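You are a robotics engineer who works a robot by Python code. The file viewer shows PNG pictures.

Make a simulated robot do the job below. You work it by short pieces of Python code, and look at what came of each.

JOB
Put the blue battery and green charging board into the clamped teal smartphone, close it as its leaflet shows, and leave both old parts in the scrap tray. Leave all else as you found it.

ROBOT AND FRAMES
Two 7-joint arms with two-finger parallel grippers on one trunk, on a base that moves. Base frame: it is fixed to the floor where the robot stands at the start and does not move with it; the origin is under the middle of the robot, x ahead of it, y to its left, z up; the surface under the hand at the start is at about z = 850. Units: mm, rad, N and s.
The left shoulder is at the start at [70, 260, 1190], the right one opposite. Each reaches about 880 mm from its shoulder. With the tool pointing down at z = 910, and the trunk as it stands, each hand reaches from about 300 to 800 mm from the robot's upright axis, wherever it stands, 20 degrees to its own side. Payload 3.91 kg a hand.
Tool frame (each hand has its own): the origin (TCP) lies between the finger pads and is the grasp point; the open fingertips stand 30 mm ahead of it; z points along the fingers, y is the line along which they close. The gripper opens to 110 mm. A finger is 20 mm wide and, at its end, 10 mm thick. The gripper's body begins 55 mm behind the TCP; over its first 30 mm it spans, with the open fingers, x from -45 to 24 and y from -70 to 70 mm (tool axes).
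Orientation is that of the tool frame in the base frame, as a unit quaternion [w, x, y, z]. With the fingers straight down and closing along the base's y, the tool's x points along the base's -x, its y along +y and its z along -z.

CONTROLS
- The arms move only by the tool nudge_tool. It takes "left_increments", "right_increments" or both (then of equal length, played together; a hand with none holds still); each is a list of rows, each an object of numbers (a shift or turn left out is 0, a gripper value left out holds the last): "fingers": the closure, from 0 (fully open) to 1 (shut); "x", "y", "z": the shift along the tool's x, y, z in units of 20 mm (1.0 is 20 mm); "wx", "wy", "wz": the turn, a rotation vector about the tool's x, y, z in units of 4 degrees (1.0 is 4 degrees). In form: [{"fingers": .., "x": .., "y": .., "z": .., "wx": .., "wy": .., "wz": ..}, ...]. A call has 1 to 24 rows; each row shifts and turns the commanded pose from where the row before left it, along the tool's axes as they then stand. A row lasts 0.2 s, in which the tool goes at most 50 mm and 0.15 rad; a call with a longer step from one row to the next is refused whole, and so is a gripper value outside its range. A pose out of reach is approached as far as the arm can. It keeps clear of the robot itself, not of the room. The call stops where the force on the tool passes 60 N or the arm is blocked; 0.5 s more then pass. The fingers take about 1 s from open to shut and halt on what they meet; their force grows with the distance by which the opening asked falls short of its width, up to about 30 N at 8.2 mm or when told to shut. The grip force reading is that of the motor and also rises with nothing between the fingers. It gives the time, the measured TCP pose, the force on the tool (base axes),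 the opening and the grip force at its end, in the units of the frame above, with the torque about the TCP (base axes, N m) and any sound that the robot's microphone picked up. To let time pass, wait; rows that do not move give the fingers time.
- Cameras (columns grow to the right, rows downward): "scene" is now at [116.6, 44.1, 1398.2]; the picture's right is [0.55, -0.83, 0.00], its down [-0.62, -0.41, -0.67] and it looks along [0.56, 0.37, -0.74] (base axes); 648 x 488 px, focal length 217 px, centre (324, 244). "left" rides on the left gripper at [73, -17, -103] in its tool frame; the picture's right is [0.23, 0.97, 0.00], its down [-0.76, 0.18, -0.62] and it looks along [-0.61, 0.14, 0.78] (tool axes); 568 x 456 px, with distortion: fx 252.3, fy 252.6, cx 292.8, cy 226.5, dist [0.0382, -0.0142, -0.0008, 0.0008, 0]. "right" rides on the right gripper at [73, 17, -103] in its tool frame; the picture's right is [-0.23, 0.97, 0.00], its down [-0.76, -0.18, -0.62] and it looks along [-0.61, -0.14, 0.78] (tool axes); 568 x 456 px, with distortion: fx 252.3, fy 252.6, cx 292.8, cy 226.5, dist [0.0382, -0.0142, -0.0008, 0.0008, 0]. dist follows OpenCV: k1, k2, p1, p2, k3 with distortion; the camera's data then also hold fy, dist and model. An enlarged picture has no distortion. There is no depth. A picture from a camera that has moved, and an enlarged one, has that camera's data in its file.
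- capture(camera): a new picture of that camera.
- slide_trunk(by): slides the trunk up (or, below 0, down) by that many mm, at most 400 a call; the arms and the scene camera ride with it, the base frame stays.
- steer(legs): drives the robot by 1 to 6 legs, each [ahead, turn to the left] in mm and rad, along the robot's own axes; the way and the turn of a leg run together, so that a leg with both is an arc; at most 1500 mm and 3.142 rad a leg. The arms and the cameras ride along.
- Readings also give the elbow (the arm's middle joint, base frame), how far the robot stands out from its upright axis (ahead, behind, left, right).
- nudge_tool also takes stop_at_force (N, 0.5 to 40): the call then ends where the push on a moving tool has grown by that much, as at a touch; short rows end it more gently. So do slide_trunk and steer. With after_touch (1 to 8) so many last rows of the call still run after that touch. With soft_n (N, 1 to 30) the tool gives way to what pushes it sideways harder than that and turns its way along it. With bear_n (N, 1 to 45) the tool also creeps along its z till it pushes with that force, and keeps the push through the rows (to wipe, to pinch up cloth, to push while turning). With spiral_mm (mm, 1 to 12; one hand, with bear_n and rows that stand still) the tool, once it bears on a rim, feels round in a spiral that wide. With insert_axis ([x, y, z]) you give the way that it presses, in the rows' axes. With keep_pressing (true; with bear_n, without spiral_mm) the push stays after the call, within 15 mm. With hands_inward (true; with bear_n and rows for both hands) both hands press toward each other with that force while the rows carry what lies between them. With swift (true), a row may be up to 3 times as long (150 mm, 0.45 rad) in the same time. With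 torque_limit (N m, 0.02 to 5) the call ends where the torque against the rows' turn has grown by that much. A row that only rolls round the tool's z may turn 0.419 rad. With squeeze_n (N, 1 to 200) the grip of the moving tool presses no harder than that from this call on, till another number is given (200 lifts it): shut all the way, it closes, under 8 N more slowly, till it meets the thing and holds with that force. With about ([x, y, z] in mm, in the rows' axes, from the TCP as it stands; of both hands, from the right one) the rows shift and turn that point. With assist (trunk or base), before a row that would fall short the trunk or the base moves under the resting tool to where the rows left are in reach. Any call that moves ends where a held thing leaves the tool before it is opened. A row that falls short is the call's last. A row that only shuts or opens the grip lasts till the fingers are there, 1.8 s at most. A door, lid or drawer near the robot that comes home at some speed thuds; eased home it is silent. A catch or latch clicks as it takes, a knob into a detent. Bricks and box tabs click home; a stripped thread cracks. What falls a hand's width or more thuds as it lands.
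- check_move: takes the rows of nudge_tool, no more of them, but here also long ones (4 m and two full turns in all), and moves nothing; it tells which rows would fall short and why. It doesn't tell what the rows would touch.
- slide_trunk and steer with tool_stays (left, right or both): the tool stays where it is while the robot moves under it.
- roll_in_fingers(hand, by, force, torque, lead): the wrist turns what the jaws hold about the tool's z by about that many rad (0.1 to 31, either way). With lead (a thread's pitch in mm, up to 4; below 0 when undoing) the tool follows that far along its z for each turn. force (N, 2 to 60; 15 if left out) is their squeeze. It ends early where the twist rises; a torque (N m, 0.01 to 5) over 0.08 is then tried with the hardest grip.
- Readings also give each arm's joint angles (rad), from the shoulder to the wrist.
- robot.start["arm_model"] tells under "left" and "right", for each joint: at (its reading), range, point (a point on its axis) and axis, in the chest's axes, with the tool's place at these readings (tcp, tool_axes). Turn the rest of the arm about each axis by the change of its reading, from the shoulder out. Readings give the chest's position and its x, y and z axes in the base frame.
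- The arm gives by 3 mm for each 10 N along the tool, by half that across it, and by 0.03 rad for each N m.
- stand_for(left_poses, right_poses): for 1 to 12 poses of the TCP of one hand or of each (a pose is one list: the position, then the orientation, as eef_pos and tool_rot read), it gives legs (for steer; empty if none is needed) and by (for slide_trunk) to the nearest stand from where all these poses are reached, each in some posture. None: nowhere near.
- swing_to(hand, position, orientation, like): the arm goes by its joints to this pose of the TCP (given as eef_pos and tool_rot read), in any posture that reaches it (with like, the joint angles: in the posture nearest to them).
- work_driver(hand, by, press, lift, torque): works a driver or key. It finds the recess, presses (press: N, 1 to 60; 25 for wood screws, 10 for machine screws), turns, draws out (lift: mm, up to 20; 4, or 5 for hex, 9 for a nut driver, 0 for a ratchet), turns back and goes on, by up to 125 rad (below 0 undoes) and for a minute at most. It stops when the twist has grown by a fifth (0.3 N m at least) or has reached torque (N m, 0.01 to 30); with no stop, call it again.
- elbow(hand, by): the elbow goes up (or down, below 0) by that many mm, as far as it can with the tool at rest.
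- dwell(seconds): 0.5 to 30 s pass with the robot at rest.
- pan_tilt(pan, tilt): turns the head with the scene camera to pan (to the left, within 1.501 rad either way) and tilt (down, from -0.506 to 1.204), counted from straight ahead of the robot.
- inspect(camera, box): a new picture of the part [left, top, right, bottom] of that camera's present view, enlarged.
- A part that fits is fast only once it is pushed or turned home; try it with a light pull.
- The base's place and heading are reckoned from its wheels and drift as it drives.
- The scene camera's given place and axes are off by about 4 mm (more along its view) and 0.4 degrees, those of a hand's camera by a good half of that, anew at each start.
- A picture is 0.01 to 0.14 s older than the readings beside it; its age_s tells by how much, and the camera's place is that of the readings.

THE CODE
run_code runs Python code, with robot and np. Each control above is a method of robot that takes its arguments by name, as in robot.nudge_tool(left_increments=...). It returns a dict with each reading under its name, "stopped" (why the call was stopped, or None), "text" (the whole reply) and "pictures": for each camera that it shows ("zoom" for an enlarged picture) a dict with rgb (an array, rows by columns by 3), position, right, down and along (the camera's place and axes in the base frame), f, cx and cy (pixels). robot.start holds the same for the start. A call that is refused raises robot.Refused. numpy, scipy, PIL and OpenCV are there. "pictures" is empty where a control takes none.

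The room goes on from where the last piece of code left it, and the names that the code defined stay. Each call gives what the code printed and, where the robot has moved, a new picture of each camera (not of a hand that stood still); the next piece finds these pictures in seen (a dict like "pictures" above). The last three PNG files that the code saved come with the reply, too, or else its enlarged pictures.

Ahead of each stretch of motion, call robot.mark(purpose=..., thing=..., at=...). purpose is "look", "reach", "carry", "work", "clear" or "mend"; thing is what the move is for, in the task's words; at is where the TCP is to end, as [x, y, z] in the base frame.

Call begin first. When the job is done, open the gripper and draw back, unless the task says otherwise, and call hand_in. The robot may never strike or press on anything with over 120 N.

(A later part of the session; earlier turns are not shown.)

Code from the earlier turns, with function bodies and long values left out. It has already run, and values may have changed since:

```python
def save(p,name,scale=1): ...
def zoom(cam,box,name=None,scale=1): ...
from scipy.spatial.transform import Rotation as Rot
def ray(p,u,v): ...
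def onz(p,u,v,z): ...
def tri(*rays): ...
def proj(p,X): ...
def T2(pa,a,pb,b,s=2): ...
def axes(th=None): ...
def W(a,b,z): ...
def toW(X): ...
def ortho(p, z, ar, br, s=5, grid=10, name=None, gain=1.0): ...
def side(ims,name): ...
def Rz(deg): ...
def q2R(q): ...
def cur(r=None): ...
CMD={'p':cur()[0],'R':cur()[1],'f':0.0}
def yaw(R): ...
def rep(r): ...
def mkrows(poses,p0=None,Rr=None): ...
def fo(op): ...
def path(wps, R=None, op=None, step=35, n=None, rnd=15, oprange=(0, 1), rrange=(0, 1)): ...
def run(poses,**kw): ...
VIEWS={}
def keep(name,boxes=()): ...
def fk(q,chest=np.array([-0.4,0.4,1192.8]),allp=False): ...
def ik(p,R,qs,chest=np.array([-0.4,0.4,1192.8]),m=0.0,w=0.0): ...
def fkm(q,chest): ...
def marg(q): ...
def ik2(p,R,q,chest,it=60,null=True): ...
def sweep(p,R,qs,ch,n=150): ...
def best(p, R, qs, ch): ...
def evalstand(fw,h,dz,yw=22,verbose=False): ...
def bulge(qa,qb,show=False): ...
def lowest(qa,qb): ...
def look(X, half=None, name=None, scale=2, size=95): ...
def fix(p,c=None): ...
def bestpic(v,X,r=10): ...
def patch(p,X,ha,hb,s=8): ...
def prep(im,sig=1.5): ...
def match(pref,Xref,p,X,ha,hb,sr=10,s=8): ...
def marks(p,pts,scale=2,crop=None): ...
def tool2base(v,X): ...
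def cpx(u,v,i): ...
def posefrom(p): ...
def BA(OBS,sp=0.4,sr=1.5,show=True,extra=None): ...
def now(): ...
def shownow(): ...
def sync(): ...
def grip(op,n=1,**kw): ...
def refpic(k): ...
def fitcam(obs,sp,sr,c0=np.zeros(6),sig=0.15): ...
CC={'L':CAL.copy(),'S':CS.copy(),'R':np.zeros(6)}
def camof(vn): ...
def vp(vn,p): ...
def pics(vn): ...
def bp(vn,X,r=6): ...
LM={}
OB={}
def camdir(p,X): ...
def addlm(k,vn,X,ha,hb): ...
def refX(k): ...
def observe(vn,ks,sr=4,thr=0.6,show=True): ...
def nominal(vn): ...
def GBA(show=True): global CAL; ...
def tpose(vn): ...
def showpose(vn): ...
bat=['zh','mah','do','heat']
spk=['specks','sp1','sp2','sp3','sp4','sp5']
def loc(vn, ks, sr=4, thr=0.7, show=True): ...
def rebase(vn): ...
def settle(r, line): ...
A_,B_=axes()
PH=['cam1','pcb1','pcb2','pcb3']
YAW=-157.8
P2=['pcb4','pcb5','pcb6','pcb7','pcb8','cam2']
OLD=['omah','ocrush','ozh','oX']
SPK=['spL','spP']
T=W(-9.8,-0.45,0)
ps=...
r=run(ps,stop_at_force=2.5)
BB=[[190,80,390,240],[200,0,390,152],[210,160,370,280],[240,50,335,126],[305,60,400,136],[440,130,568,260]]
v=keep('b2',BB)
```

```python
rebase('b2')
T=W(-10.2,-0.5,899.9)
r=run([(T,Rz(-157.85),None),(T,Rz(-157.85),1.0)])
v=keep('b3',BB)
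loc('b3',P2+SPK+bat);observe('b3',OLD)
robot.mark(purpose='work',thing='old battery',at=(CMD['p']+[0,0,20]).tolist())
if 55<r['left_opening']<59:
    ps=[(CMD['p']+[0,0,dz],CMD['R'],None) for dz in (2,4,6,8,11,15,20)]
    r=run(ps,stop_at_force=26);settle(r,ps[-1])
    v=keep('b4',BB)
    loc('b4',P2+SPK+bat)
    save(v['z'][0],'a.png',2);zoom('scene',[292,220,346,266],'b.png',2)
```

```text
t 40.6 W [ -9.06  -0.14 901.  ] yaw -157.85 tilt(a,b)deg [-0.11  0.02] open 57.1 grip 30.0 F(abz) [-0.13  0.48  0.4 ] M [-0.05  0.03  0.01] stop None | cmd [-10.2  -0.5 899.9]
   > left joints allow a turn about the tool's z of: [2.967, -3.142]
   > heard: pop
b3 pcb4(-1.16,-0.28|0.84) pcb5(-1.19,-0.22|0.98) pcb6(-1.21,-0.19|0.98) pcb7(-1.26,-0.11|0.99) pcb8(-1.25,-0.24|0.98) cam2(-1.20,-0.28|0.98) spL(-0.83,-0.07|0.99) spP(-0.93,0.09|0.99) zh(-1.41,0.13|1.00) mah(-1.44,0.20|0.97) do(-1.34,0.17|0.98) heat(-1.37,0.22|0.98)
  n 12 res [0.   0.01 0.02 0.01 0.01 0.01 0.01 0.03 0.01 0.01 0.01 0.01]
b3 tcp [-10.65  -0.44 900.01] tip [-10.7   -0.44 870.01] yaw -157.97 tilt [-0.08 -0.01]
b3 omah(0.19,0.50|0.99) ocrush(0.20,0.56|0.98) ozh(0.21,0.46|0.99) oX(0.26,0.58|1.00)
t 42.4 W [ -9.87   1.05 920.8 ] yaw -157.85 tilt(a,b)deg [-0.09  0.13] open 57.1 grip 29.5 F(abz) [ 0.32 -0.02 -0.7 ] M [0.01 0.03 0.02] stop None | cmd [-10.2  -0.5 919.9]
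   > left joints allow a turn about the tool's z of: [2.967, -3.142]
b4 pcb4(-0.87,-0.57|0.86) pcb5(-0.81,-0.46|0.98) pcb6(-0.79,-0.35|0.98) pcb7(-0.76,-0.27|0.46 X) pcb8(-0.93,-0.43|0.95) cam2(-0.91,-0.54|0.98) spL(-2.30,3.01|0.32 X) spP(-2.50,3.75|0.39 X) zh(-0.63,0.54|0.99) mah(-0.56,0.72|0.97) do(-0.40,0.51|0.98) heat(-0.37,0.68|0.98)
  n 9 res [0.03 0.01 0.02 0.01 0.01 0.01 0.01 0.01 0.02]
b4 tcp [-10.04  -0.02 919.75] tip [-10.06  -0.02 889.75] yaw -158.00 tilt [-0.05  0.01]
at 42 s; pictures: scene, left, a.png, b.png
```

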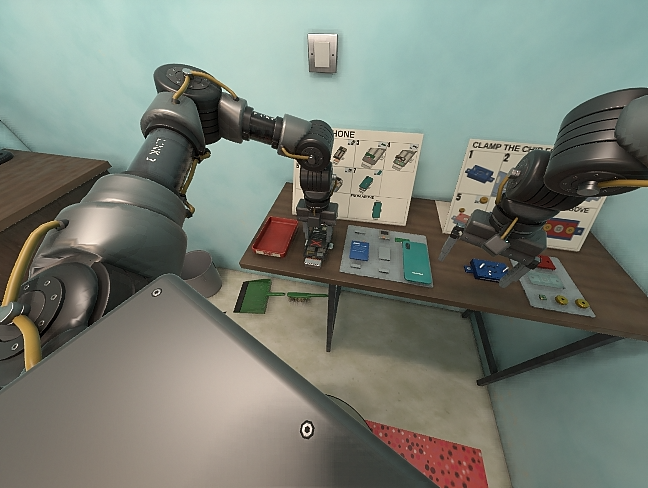

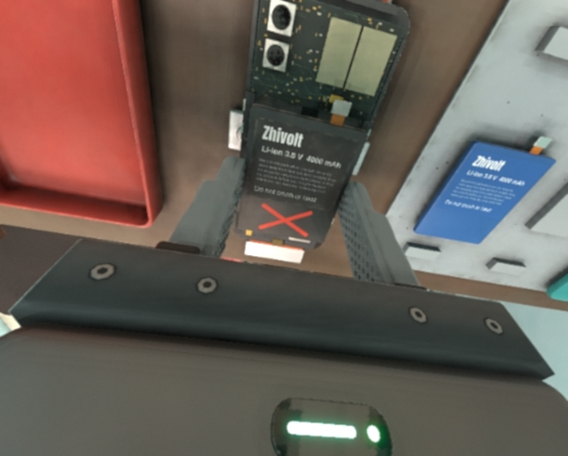

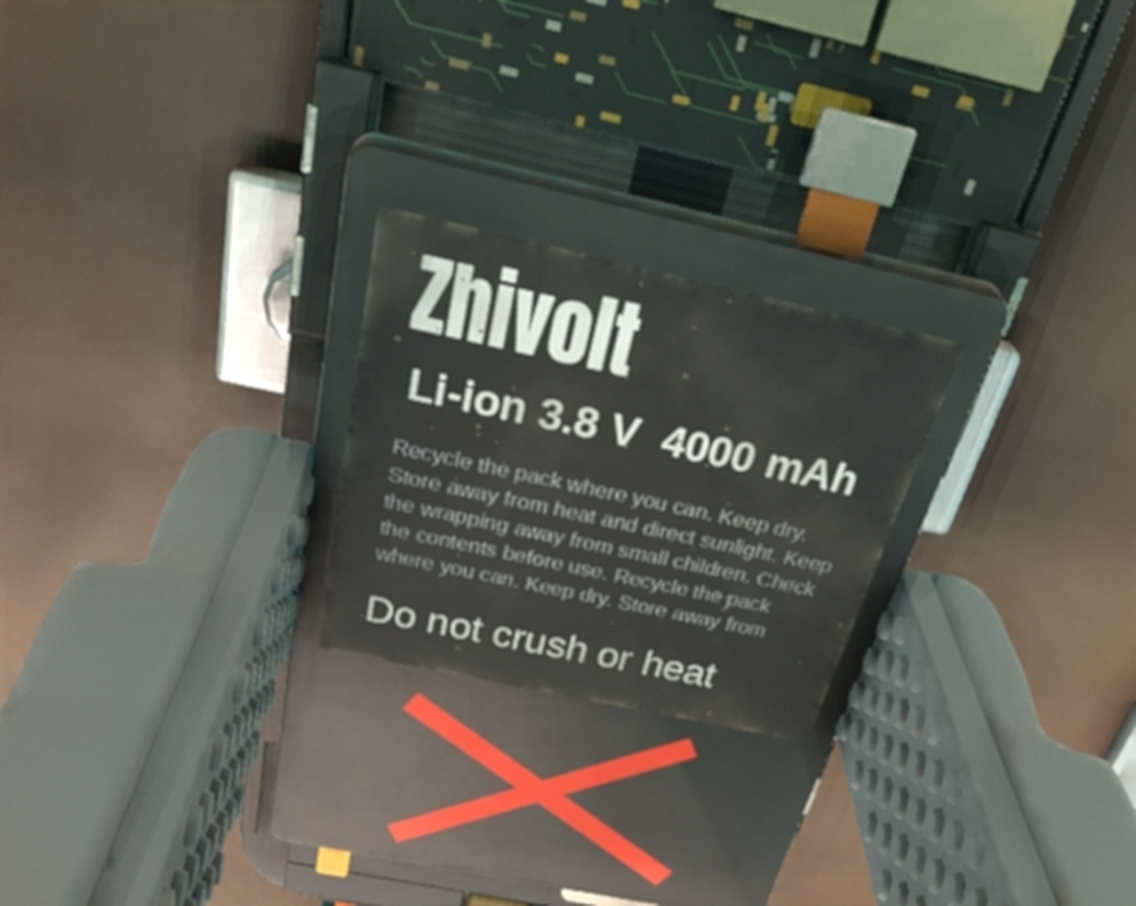

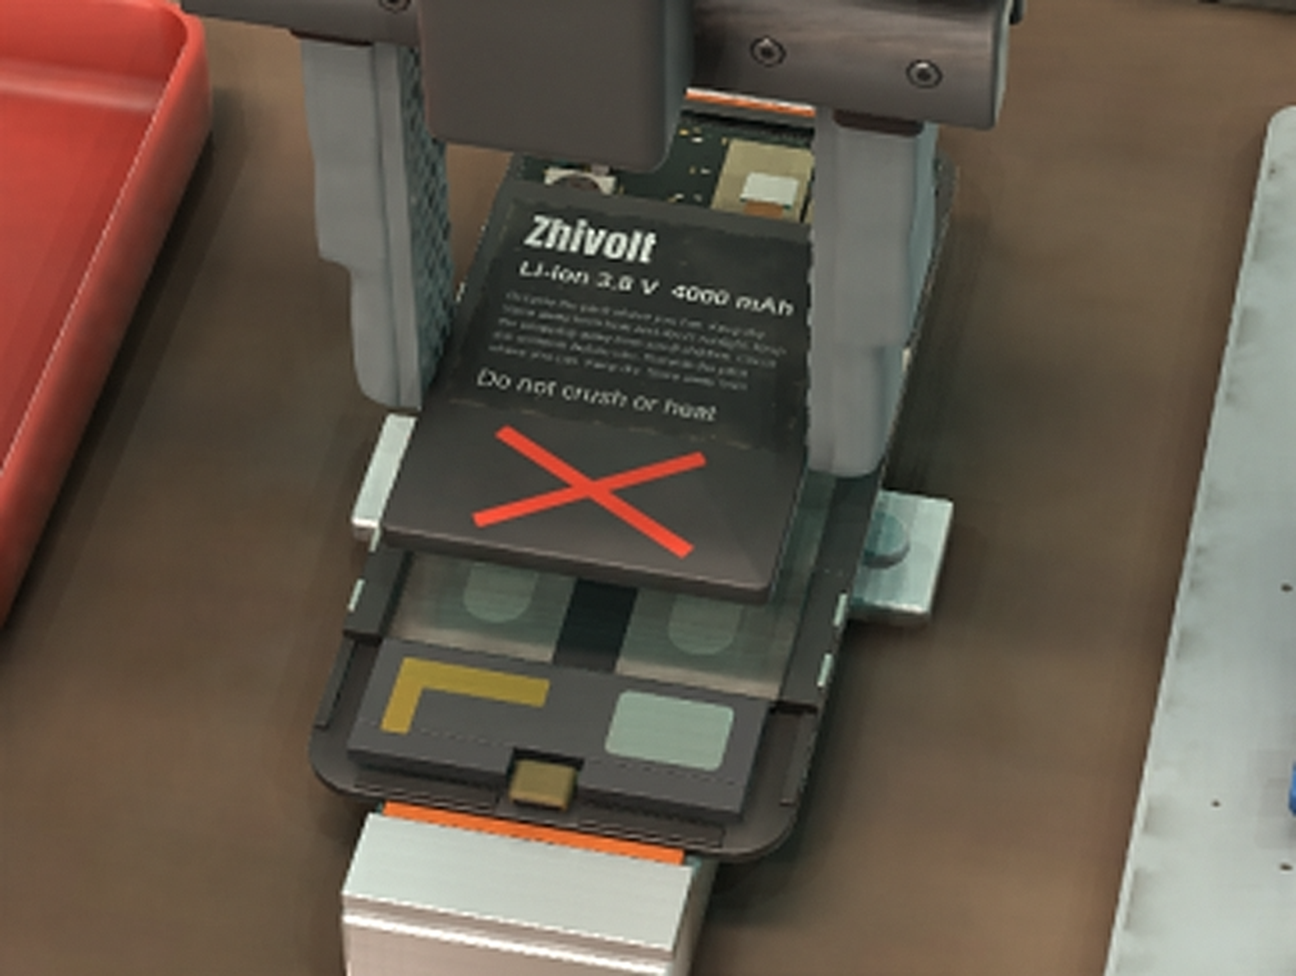

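```python
for k in OLD: OB.pop((k,'b3'),None)
ST0=zoom('scene',[240,205,312,265])
side([ortho(vp('start',VIEWS['start']['full']),872,(-110,110),(50,200),s=4),ortho(fix(ST0,CC['S']),872,(-110,110),(50,200),s=4)],'a.png')
side([ortho(vp('start',VIEWS['start']['full']),852,(-110,110),(50,200),s=4),ortho(vp('h2',VIEWS['h2']['full']),872,(-110,110),(50,200),s=4)],'b.png')
```

```text
at 42 s; pictures: a.png, b.png
```

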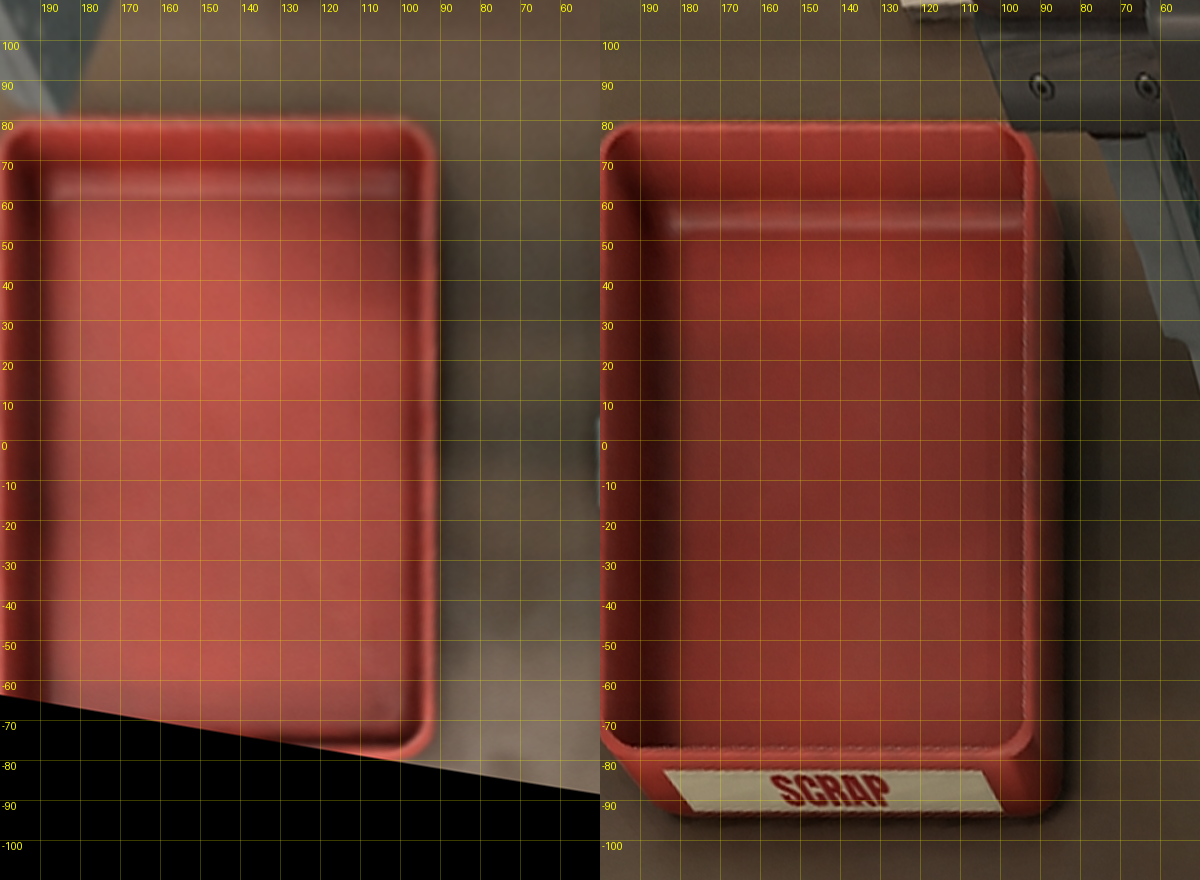

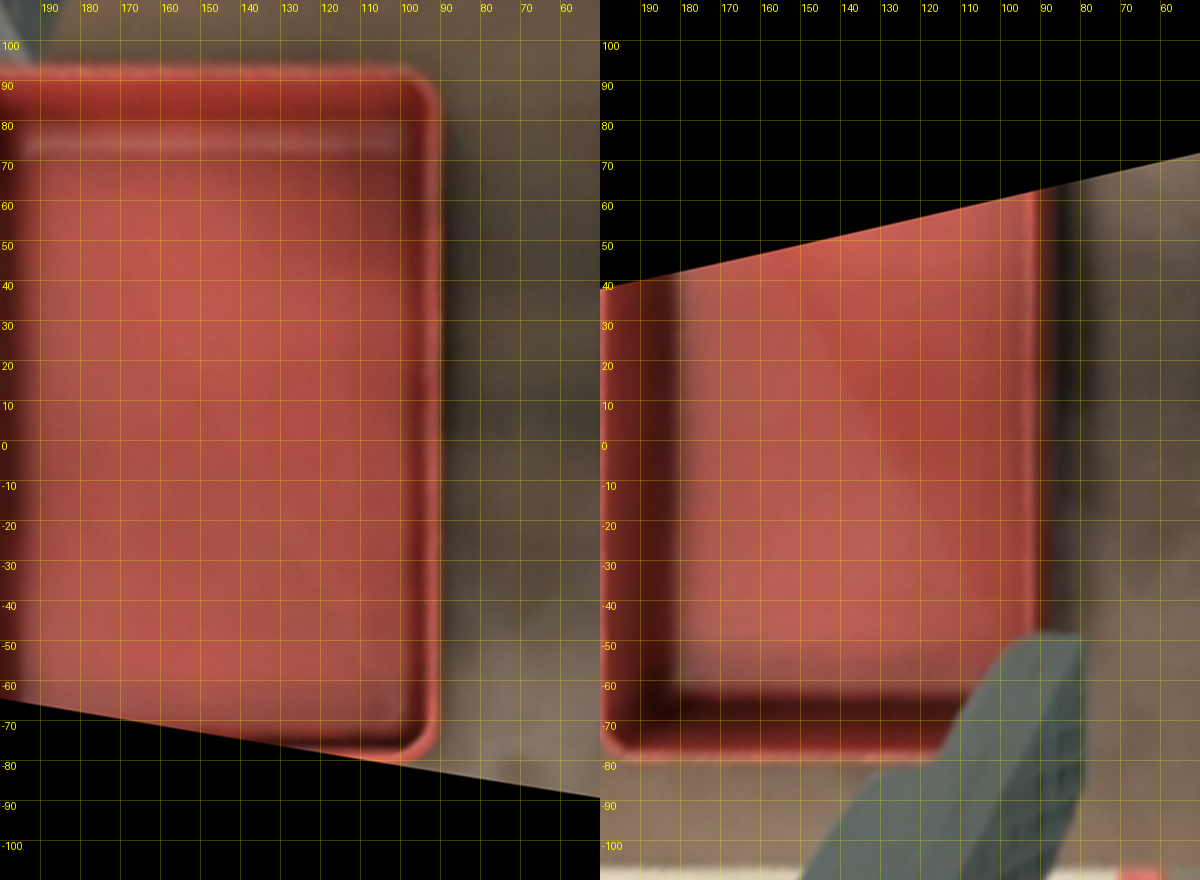

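```python
CMD['p']=tpose('b4')[0];YAW=-157.85;CMD['R']=Rz(YAW)
robot.mark(purpose='carry',thing='old battery',at=W(17,146,883).tolist())
ps=path([W(17,146,921),W(17,146,890)],step=45,rnd=18)
c=robot.check_move(left_increments=mkrows(ps))['text'];print(c)
r=run(ps)
ps=[(W(17,146,z),CMD['R'],None) for z in (887,885,883.8,882.6,881.4,880.2,879)]
r=run(ps,stop_at_force=3);settle(r,ps[-1])
VIEWS['S3']=dict(full=zoom('scene',[295,218,343,254]),cam='S');VIEWS['S3']['z']=[VIEWS['S3']['full'],zoom('scene',[292,240,340,276]),zoom('scene',[340,228,388,268])]
zoom('scene',[240,205,350,275],'a.png',2)
```

```text
every row is in reach
t 44.2 W [ 16.86 145.29 893.8 ] yaw -157.99 tilt(a,b)deg [0.02 0.11] open 57.1 grip 29.6 F(abz) [-0.13 -0.59 -1.1 ] M [-0.   -0.01 -0.01] stop None | cmd [ 17. 146. 890.]
   > left joints allow a turn about the tool's z of: [2.618, -3.491]
t 45.8 W [ 16.51 146.83 884.3 ] yaw -157.85 tilt(a,b)deg [0. 0.] open 57.1 grip 30.3 F(abz) [ 0.39  0.17 -0.3 ] M [-0.03  0.    0.01] stop stopped in row 6 (left hand): the force on the tool changed by as much as was asked; the commanded pose now lies on the row's line, as far along as the tool got | cmd [ 16.51 146.83 884.3 ]
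   > left joints allow a turn about the tool's z of: [2.618, -3.491]
   > stopped in row 6 (left hand): the force on the tool changed by as much as was asked; the commanded pose now lies on the row's line, as far along as the tool got
at 46 s; pictures: scene, left, a.png
```

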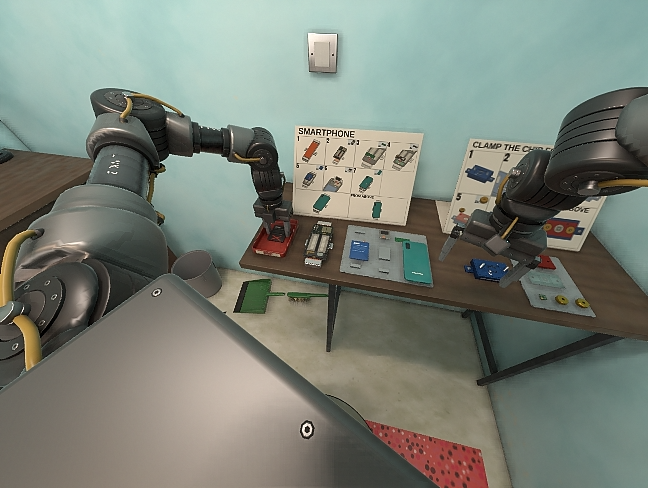

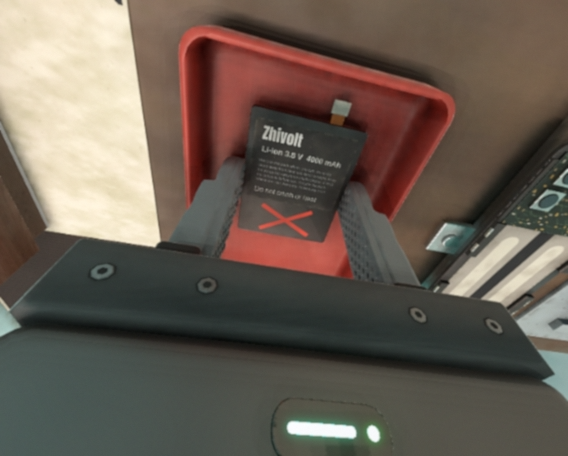

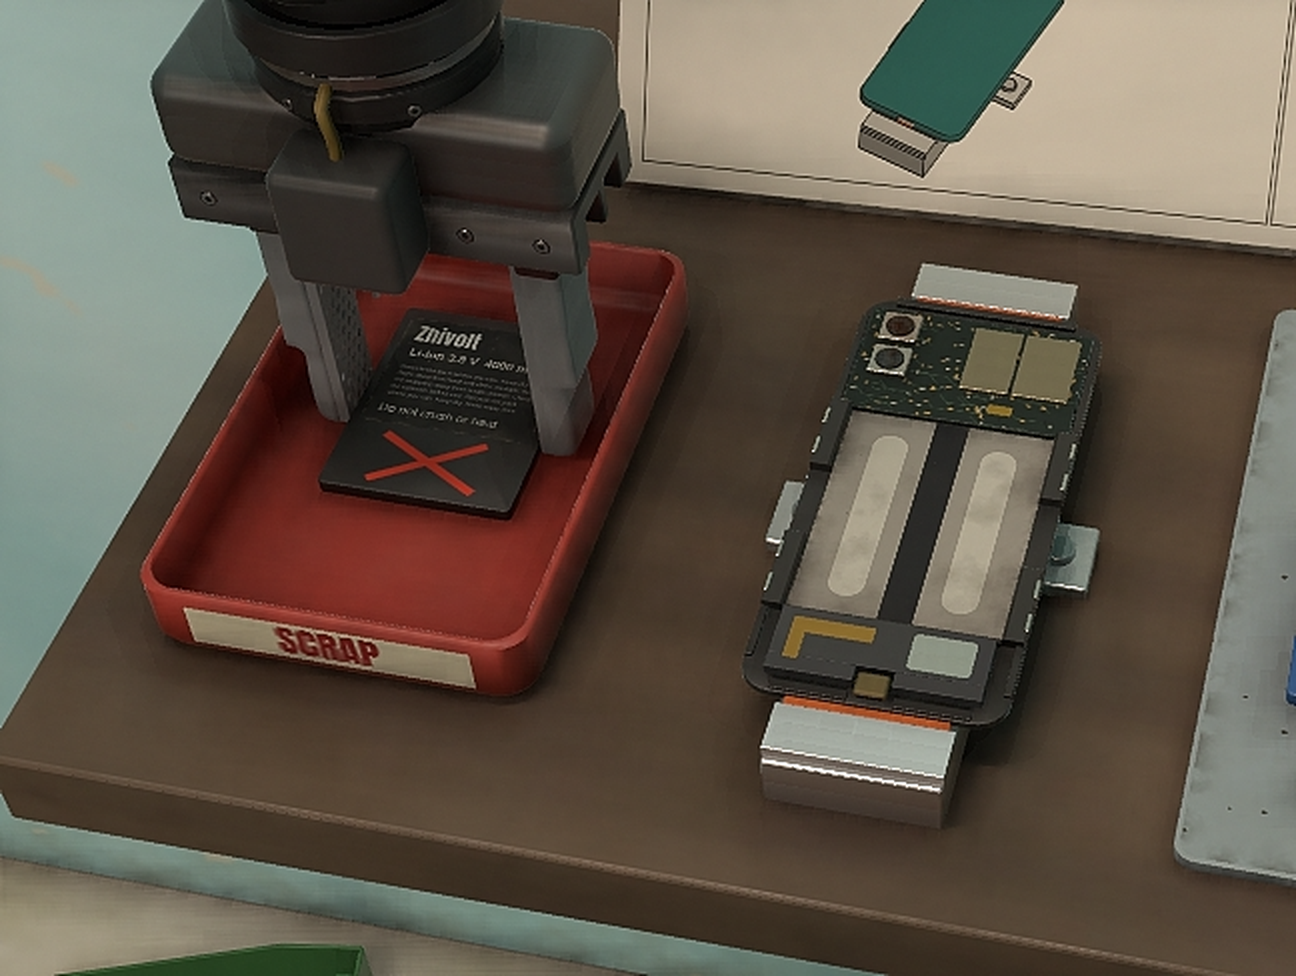

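```python
robot.mark(purpose='clear',thing='old battery',at=W(17,146,915).tolist())
r=grip(64)
T=W(-61.3,-0.7,914)
robot.mark(purpose='reach',thing='speaker over the charging board',at=W(-61.3,-0.7,901).tolist())
ps=path([W(17,146,921),W(-55,12,921),T],Rz(YAW),step=42,rnd=14)
print(robot.check_move(left_increments=mkrows(ps))['text'])
r=run(ps)
KB=[[190,110,390,270],[200,0,390,152],[225,140,320,216],[280,150,375,226],[440,40,568,170],[215,0,330,92],[430,140,568,260]]
v=keep('k1',KB);print(r['left_joint angles'])
loc('k1',P2+SPK+bat)
side([ortho(vp('k1',v['z'][0]),874.2,(-100,-10),(-45,45),s=8,grid=5,gain=1.5),ortho(vp('k1',v['z'][1]),869.6,(-55,35),(-45,45),s=8,grid=5,gain=1.3)],'a.png')
save(v['z'][0],'b.png',2)
```

```text
t 46.4 W [ 16.81 147.04 883.9 ] yaw -157.85 tilt(a,b)deg [-0.11  0.02] open 64.1 grip 0.0 F(abz) [-0.23 -1.09  0.9 ] M [-0.03  0.    0.01] stop None | cmd [ 17.   146.   884.05]
   > left joints allow a turn about the tool's z of: [2.618, -3.491]
every row is in reach
t 48.3 W [-60.24   0.35 912.8 ] yaw -157.99 tilt(a,b)deg [0.09 0.45] open 64.1 grip 0.0 F(abz) [ 0.57 -0.45 -0.3 ] M [ 0.01 -0.02  0.01] stop None | cmd [-61.3  -0.7 914. ]
   > left joints allow a turn about the tool's z of: [3.142, -2.793]
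[1.861, 0.745, -2.046, 2.073, -1.237, 0.056, 0.101]
k1 spL(-0.53,0.42|0.98) spP(-0.52,0.33|0.99) do(-0.35,0.02|0.97) heat(-0.32,-0.05|0.96)
  n 4 res [0.02 0.03 0.01 0.01]
k1 tcp [-61.07  -1.15 912.15] tip [-61.07  -0.96 882.15] yaw -157.92 tilt [-0.01  0.37]
at 48 s; pictures: scene, left, a.png, b.png
```

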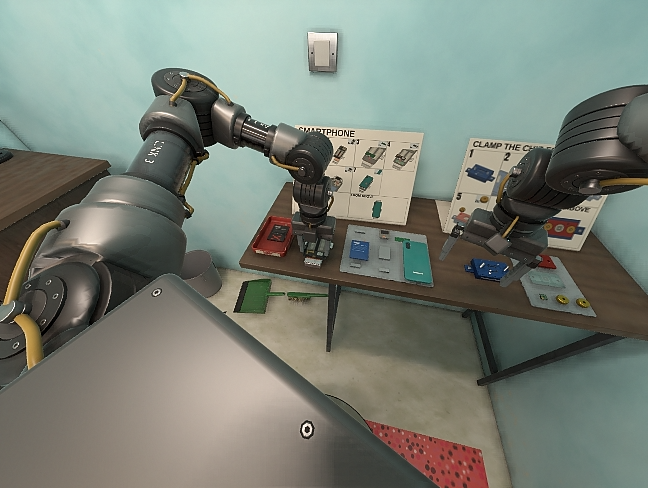

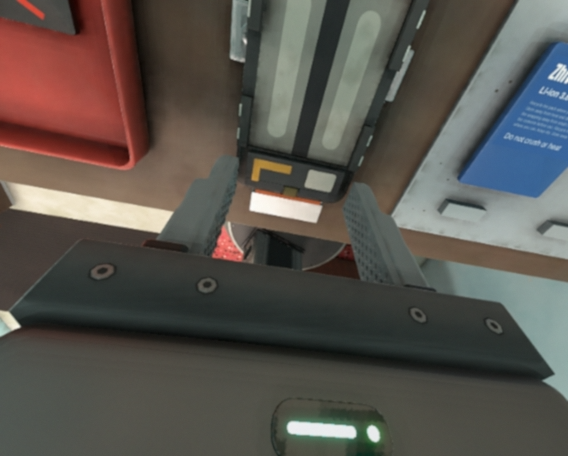

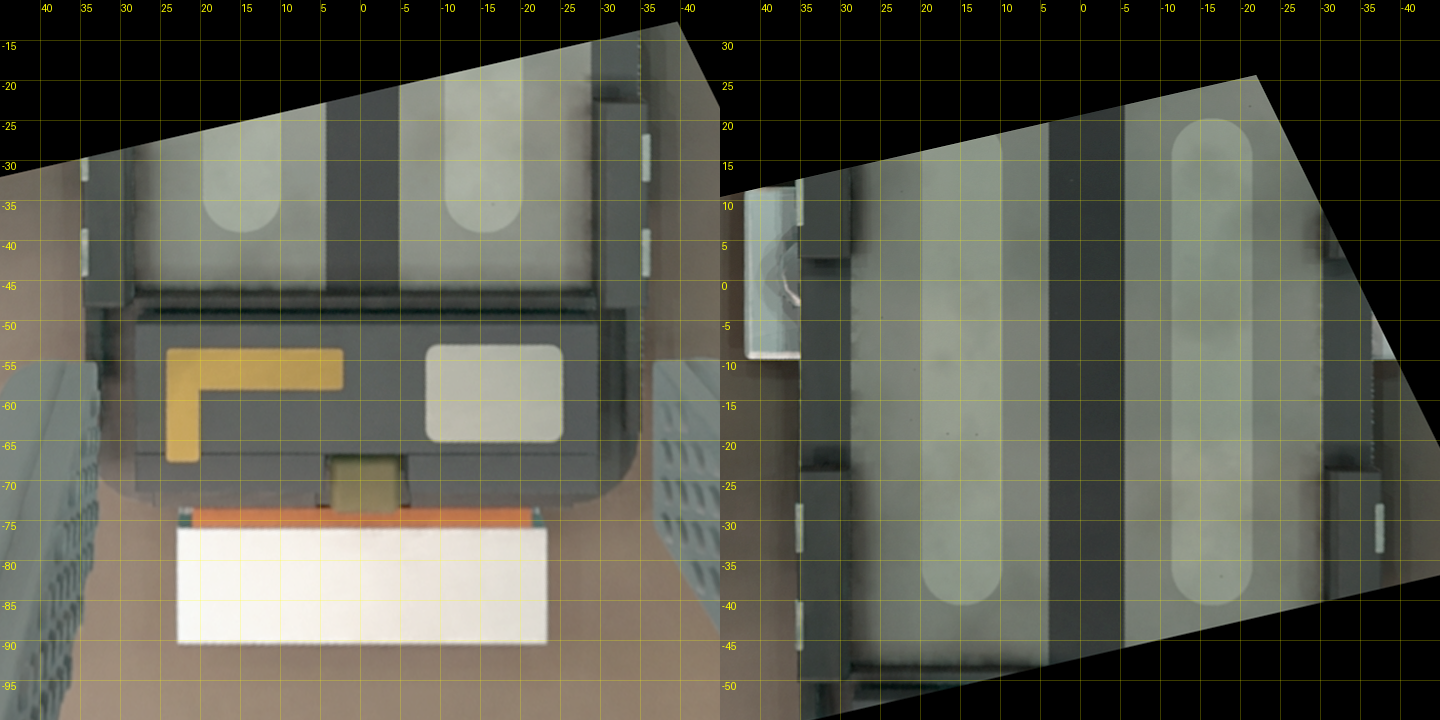

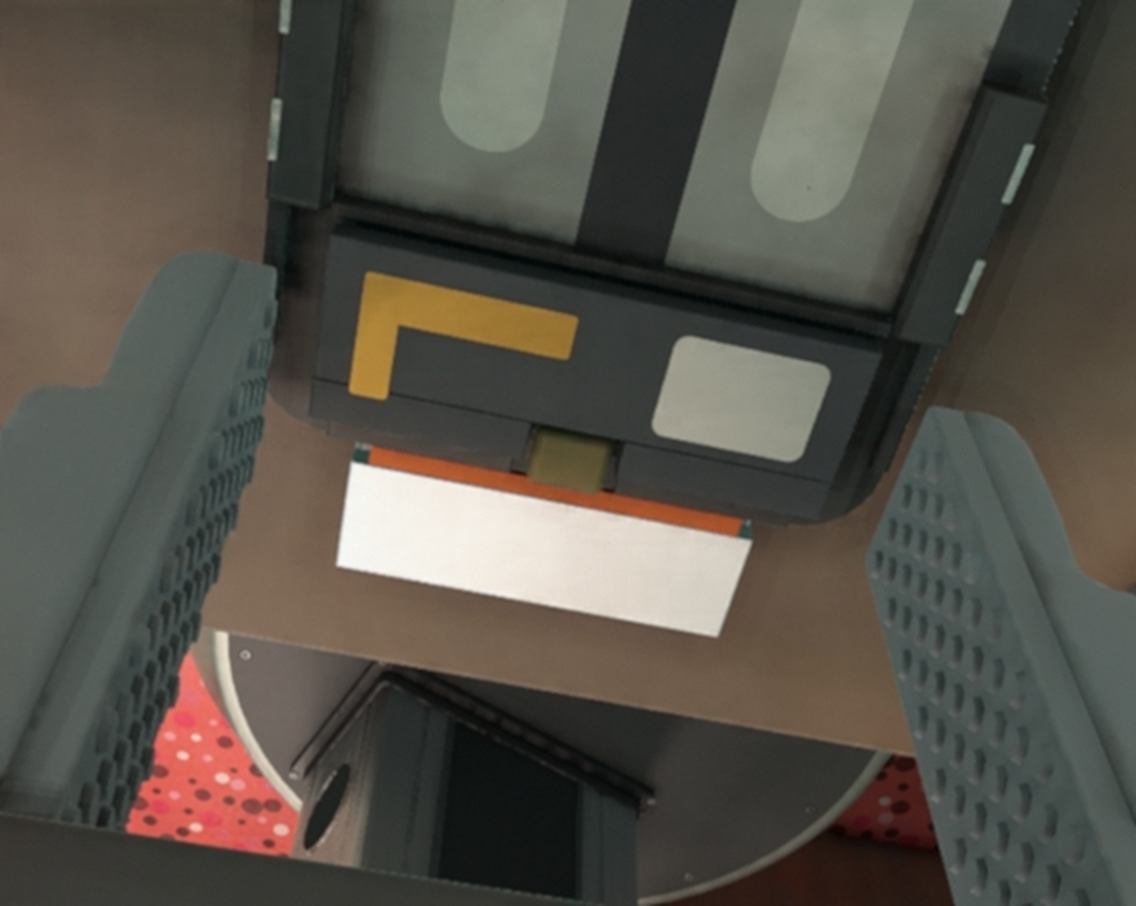

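```python
VIEWS['k1']['z']+=[zoom('left',b) for b in([225,85,320,161],[300,105,395,181],[240,165,335,241])]
for k,(a,b,z,ha,hb) in dict(adL=(-38,14.8,869.6,4,7),adR=(-38,-16.3,869.6,4,7),clL1=(-41.5,34.3,873,4.2,1.6),clL2=(-29.5,34.3,873,4.2,1.6),clR1=(-41.5,-35.7,873,4.2,1.6),clR2=(-29.5,-35.7,873,4.2,1.6),jawL=(-93,23.3,870,3,3),jawR=(-93,-24.6,870,3,3),jawL0=(-78.3,23.3,870,1.6,2),adR2=(17,-16.3,869.6,4,7)).items(): addlm(k,'k1',W(a,b,z),ha,hb)
P3=['adL','adR','clL1','clL2','clR1','clR2','jawL','jawR','adR2']
observe('S3',PH+P2+P3+SPK+bat+spk,sr=3,thr=0.7)
for vn in ('b1','b2'): observe(vn,['clL1','clL2','clR1','clR2','jawL','jawR'],sr=2,thr=0.8)
GBA(P3);showpose('k1')
rebase('k1');CMD['R']=Rot.from_rotvec(np.radians(-0.2)*A_*-1)*Rz(YAW)
T=W(-61.0,-0.8,0)
ps=[(np.r_[T[:2],z],Rz(YAW),None) for z in (908,904.5,902.5,901.3,900.5,899.7,898.9,898.1,897.3)]
r=run(ps,stop_at_force=2.5);settle(r,ps[-1])
KB=[[190,110,390,270],[200,0,390,152],[225,140,320,216],[280,150,375,226],[440,60,568,200],[225,85,320,161],[300,105,395,181],[240,175,335,251]]
v=keep('k2',KB)
loc('k2',P3+SPK+bat)
save(v['z'][0],'a.png',2);zoom('scene',[292,236,340,272],'b.png',2)
```

```text
Traceback (most recent call last):
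  File "code51", line 3, in <module>
    for k,(a,b,z,ha,hb) in dict(adL=(-38,14.8,869.6,4,7),adR=(-38,-16.3,869.6,4,7),clL1=(-41.5,34.3,873,4.2,1.6),clL2=(-29.5,34.3,873,4.2,1.6),clR1=(-41.5,-35.7,873,4.2,1.6),clR2=(-29.5,-35.7,873,4.2,1.6),jawL=(-93,23.3,870,3,3),jawR=(-93,-24.6,870,3,3),jawL0=(-78.3,23.3,870,1.6,2),adR2=(17,-16.3,869.6,4,7)).items(): addlm(k,'k1',W(a,b,z),ha,hb)
                                                                                                                                                                                                                                                                                                                               ~~~~~^^^^^^^^^^^^^^^^^^^^^^^
  File "code34", line 22, in addlm
    p=bp(vn,X,max(ha,hb));LM[k]=dict(X=X.copy(),vn=vn,ha=ha,hb=hb);OB[(k,vn)]=camdir(p,X)
                                                                              ~~~~~~^^^^^
  File "code34", line 20, in camdir
    d=np.array([p['right'],p['down'],p['along']])@(X-p['position']);return d/np.linalg.norm(d)
                ~^^^^^^^^^
TypeError: 'NoneType' object is not subscriptable
at 48 s; pictures: 281_zoom.png, 282_zoom.png, 283_zoom.png
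```

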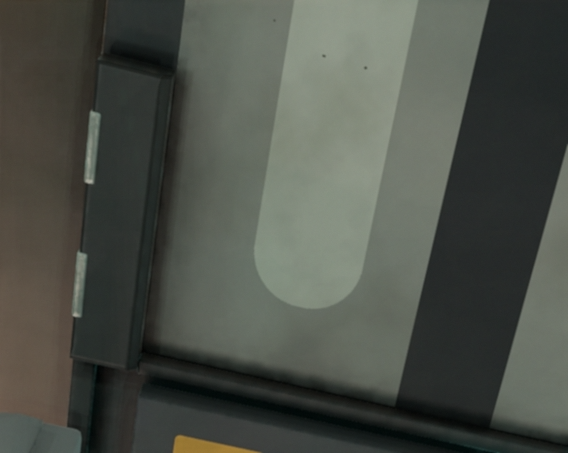

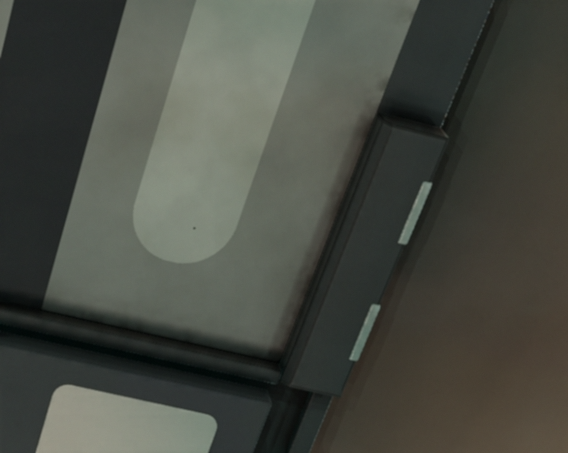

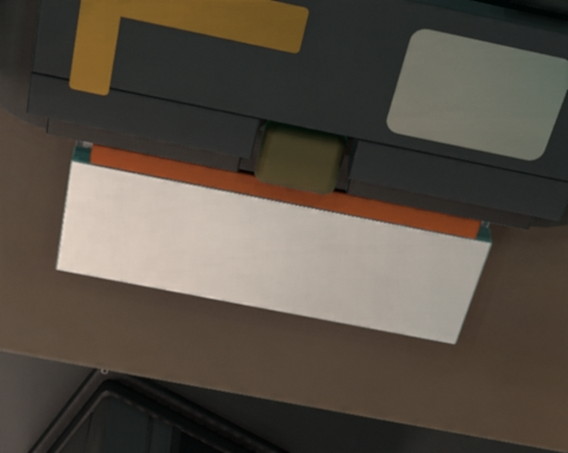

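```python
LM.pop('adR2',None)
P3=['adL','adR','clL1','clL2','clR1','clR2','jawL','jawR']
observe('S3',PH+P2+P3+SPK+bat+spk,sr=3,thr=0.7)
for vn in ('b1','b2'): observe(vn,['clL1','clL2','clR1','clR2','jawL','jawR'],sr=2,thr=0.8)
GBA(P3);showpose('k1')
```

```text
S3 cam1(-0.02,-0.10|0.91) pcb1(0.04,-0.14|0.83) pcb2(0.01,-0.05|0.81) pcb3(-0.05,-3.13|0.41 X) pcb4(-0.07,0.00|0.82) pcb5(0.06,-0.08|0.89) pcb6(-0.08,-0.14|0.86) pcb7(0.08,-0.09|0.95) pcb8(0.03,-0.14|0.87) cam2(0.00,-0.09|0.91) adL(0.16,-0.06|0.98) adR(0.14,-0.07|0.97) clL1(-0.43,-0.16|0.95) clL2(-0.49,-0.14|0.65 X) clR1(-0.33,-0.28|0.96) clR2(-0.37,-0.34|0.92) jawL(-1.31,-0.16|0.94) jawR(-1.06,-0.49|0.95) spL(0.04,-0.08|0.92) spP(-0.01,-0.10|0.93) zh(-0.00,-0.12|0.97) mah(0.01,-0.11|0.96) do(0.03,-0.10|0.95) heat(0.05,-0.10|0.93) specks(-0.04,-0.14|0.95) sp2(-0.03,-0.09|0.98) sp3(-0.14,-0.17|0.93) sp4(-0.10,-0.13|0.98) sp5(0.13,-0.04|0.90)
b1 clL1(0.05,-0.05|0.95) clL2(0.03,-0.13|0.89) clR1(-0.02,0.06|0.96) clR2(-0.00,0.07|0.94) jawL(0.16,0.02|0.96) jawR(0.27,-0.03|0.98)
b2 clL1(0.10,-0.07|0.93) clL2(-2.00,-1.52|0.29 X) clR1(0.02,0.08|0.96) clR2(-0.05,0.09|0.92) jawL(-1.09,-1.13|0.41 X) jawR(-1.26,-1.44|0.39 X)
cal [-0.11  0.16  3.62 -1.8  -2.67  4.73] [ 9.67  0.95 29.73] rms 0.033 worst [(('clR2', 'S3'), np.float64(0.17)), (('jawL', 'S3'), np.float64(0.12)), (('sp5', 'S3'), np.float64(0.12)), (('sp5', 'S0'), np.float64(0.11))]
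   adL [-38.17  14.84 869.83] sdz 0.70 n 2
   adR [-38.16 -16.24 869.81] sdz 0.70 n 2
   clL1 [-41.86  34.35 872.74] sdz 0.68 n 4
   clL2 [-29.8   34.32 872.82] sdz 0.77 n 2
   clR1 [-41.81 -35.73 872.86] sdz 0.67 n 4
   clR2 [-29.8  -35.72 872.86] sdz 0.68 n 4
   jawL [-93.89  23.38 869.23] sdz 0.68 n 3
   jawR [-93.75 -24.84 869.3 ] sdz 0.68 n 3
k1 tcp [-61.41  -1.13 911.98] tip [-61.42  -0.96 881.98] yaw -157.90 tilt [-0.01  0.32]
at 48 s; pictures: none, as the robot has not moved
```

```python
CMD['p']=tpose('k1')[0];CMD['R']=Rz(YAW)
T=W(-61.2,-0.8,0)
ps=[(np.r_[T[:2],z],Rz(YAW),None) for z in (908,904.5,902.5,901.3,900.5,899.7,898.9,898.1,897.3)]
r=run(ps,stop_at_force=2.5);settle(r,ps[-1])
KB=[[190,110,390,270],[200,0,390,152],[225,140,320,216],[280,150,375,226],[440,60,568,200],[220,85,315,161],[305,105,400,181],[240,175,335,251]]
v=keep('k2',KB)
loc('k2',P3+SPK+bat)
save(v['z'][0],'a.png',2);zoom('scene',[292,236,340,272],'b.png',2)
```

```text
t 50.7 W [-59.72  -0.51 901.4 ] yaw -157.99 tilt(a,b)deg [-0.07  0.25] open 64.1 grip 0.0 F(abz) [0.36 0.61 0.3 ] M [-0.01 -0.03  0.02] stop stopped in row 9 (left hand): the force on the tool changed by as much as was asked; the commanded pose now lies on the row's line, as far along as the tool got | cmd [-59.72  -0.51 901.4 ]
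   > left joints allow a turn about the tool's z of: [3.142, -2.793]
   > stopped in row 9 (left hand): the force on the tool changed by as much as was asked; the commanded pose now lies on the row's line, as far along as the tool got
k2 adL(0.32,0.34|0.99) adR(0.32,0.35|0.99) clL1(0.42,0.36|0.97) clL2(0.34,0.40|0.99) clR1(0.38,0.33|0.99) clR2(0.36,0.33|0.99) jawL(0.30,0.31|0.99) jawR(0.39,0.34|1.00) spL(0.30,0.32|0.98) spP(0.30,0.36|0.99) do(0.31,0.55|0.96)
  n 11 res [0.02 0.02 0.09 0.06 0.04 0.03 0.04 0.03 0.03 0.05 0.04]
k2 tcp [-61.48  -0.69 900.74] tip [-61.51  -0.55 870.74] yaw -157.96 tilt [-0.04  0.27]
at 51 s; pictures: scene, left, a.png, b.png
```

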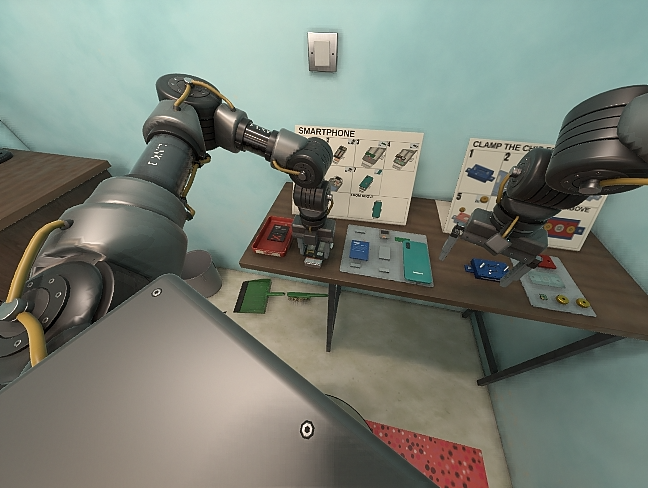

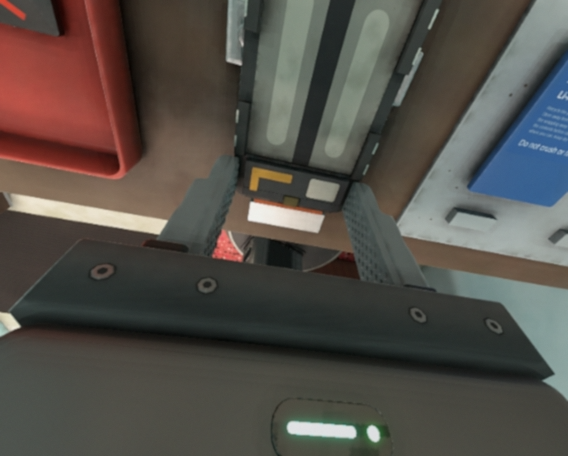

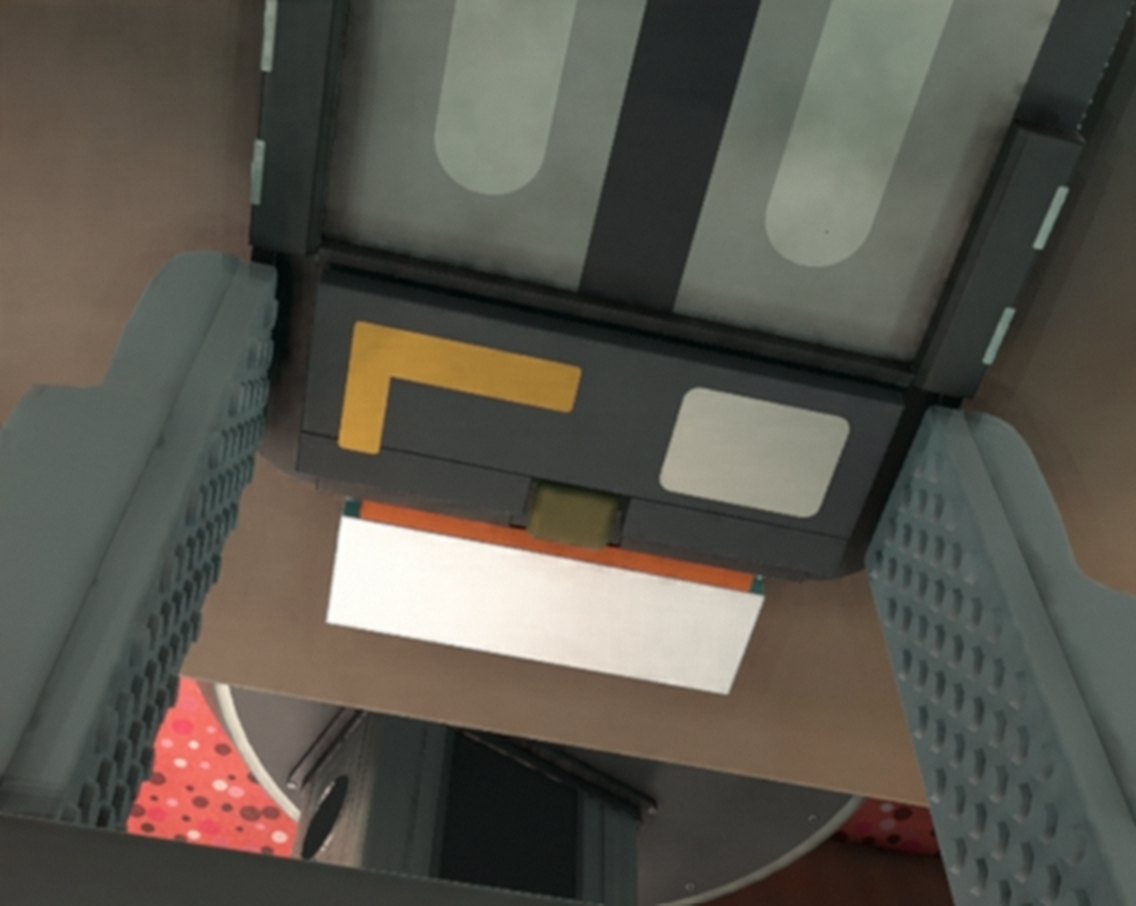

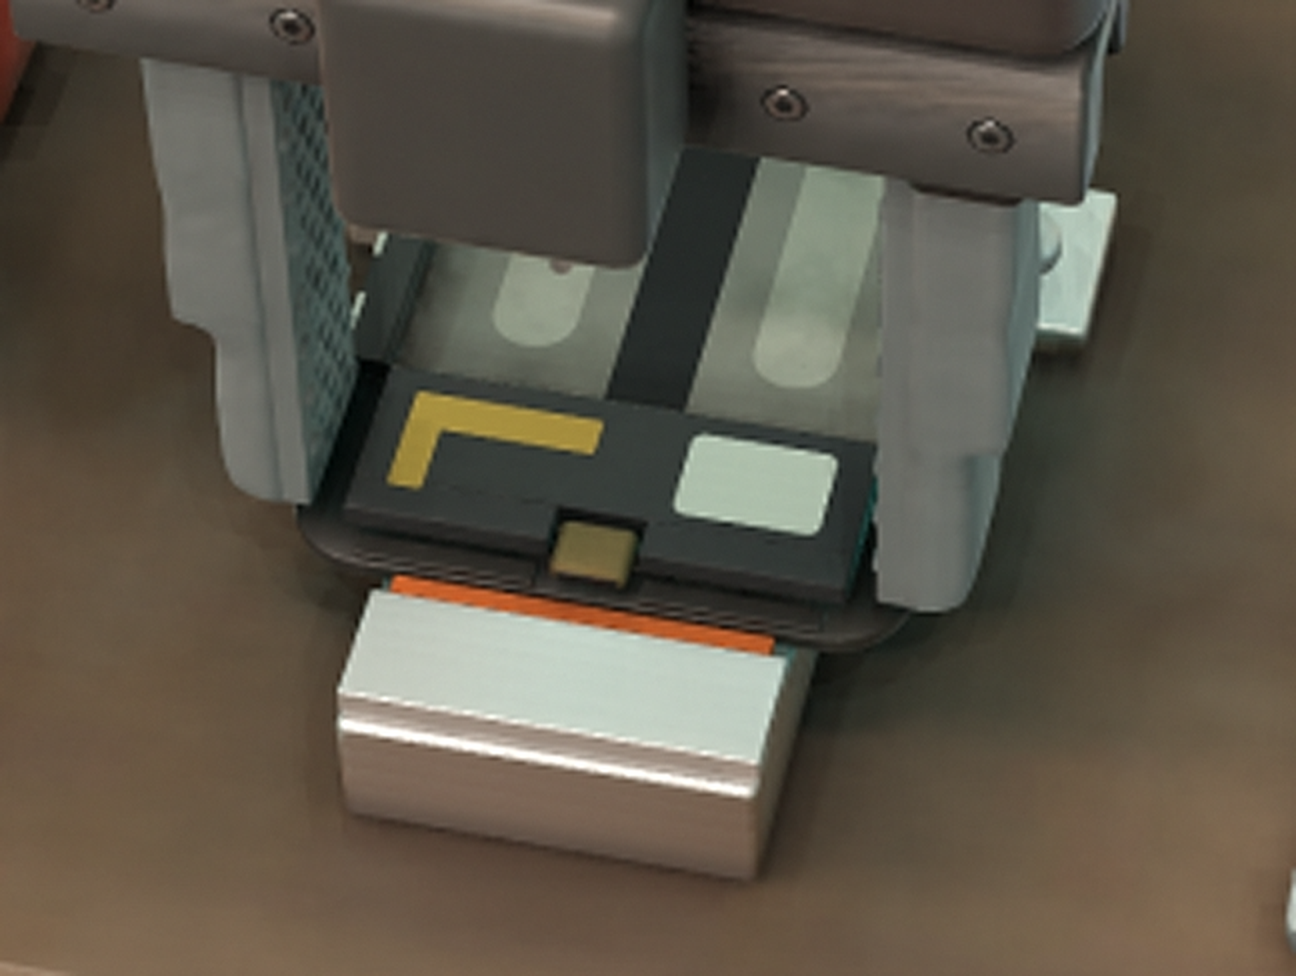

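```python
CMD['p']=tpose('k2')[0];CMD['R']=Rz(YAW)
T=W(-61.4,-0.85,900.9)
r=run([(T,Rz(YAW),None),(T,Rz(YAW),1.0)])
v=keep('k3',KB)
loc('k3',P3+bat);observe('k3',SPK)
for k in SPK: OB.pop((k,'k3'),None)
robot.mark(purpose='work',thing='speaker over the charging board',at=(CMD['p']+[0,0,20]).tolist())
if 55<r['left_opening']<59:
    ps=[(CMD['p']+[0,0,dz],CMD['R'],None) for dz in (2,4,6,8,11,15,20)]
    r=run(ps,stop_at_force=26);settle(r,ps[-1])
    v=keep('k4',KB)
    loc('k4',P3+bat)
    save(v['z'][0],'a.png',2);zoom('scene',[292,236,340,272],'b.png',2)
```

```text
t 51.7 W [-59.65  -0.86 901.4 ] yaw -158.10 tilt(a,b)deg [-0.09  0.13] open 57.1 grip 29.6 F(abz) [ 0.9  -2.31  0.5 ] M [ 0.02 -0.01  0.03] stop None | cmd [-61.4   -0.85 900.9 ]
   > left joints allow a turn about the tool's z of: [3.142, -2.793]
k3 adL(0.28,0.31|0.99) adR(0.29,0.32|0.99) clL1(0.32,0.34|0.98) clL2(0.31,0.39|0.99) clR1(0.34,0.27|0.99) clR2(0.34,0.29|0.99) jawL(0.28,0.28|0.99) jawR(0.35,0.31|0.99) do(0.27,0.52|0.97)
  n 9 res [0.02 0.03 0.03 0.07 0.05 0.04 0.03 0.02 0.06]
k3 tcp [-61.41  -1.01 900.78] tip [-61.45  -0.92 870.78] yaw -158.02 tilt [-0.08  0.16]
k3 spL(-0.00,-0.01|0.99) spP(-0.09,0.01|0.99)
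t 53.5 W [-62.02   0.21 923.1 ] yaw -158.10 tilt(a,b)deg [-0.07  0.25] open 57.1 grip 29.3 F(abz) [-0.   -0.54  0.3 ] M [0.02 0.   0.02] stop None | cmd [-61.4   -0.85 920.9 ]
   > left joints allow a turn about the tool's z of: [3.142, -2.793]
   > heard: pop
k4 adL(0.22,0.98|0.99) adR(0.23,0.88|0.99) clL1(0.23,1.06|0.98) clL2(0.24,1.11|1.00) clR1(0.27,0.76|1.00) clR2(0.31,0.76|0.99) jawL(0.14,0.99|0.99) jawR(0.19,0.89|0.99) do(0.37,0.73|0.98) heat(0.39,0.73|0.98)
  n 10 res [0.03 0.03 0.02 0.07 0.06 0.06 0.03 0.03 0.02 0.02]
k4 tcp [-62.53  -0.69 921.29] tip [-62.55  -0.57 891.29] yaw -158.00 tilt [-0.05  0.23]
at 54 s; pictures: scene, left, a.png, b.png
```

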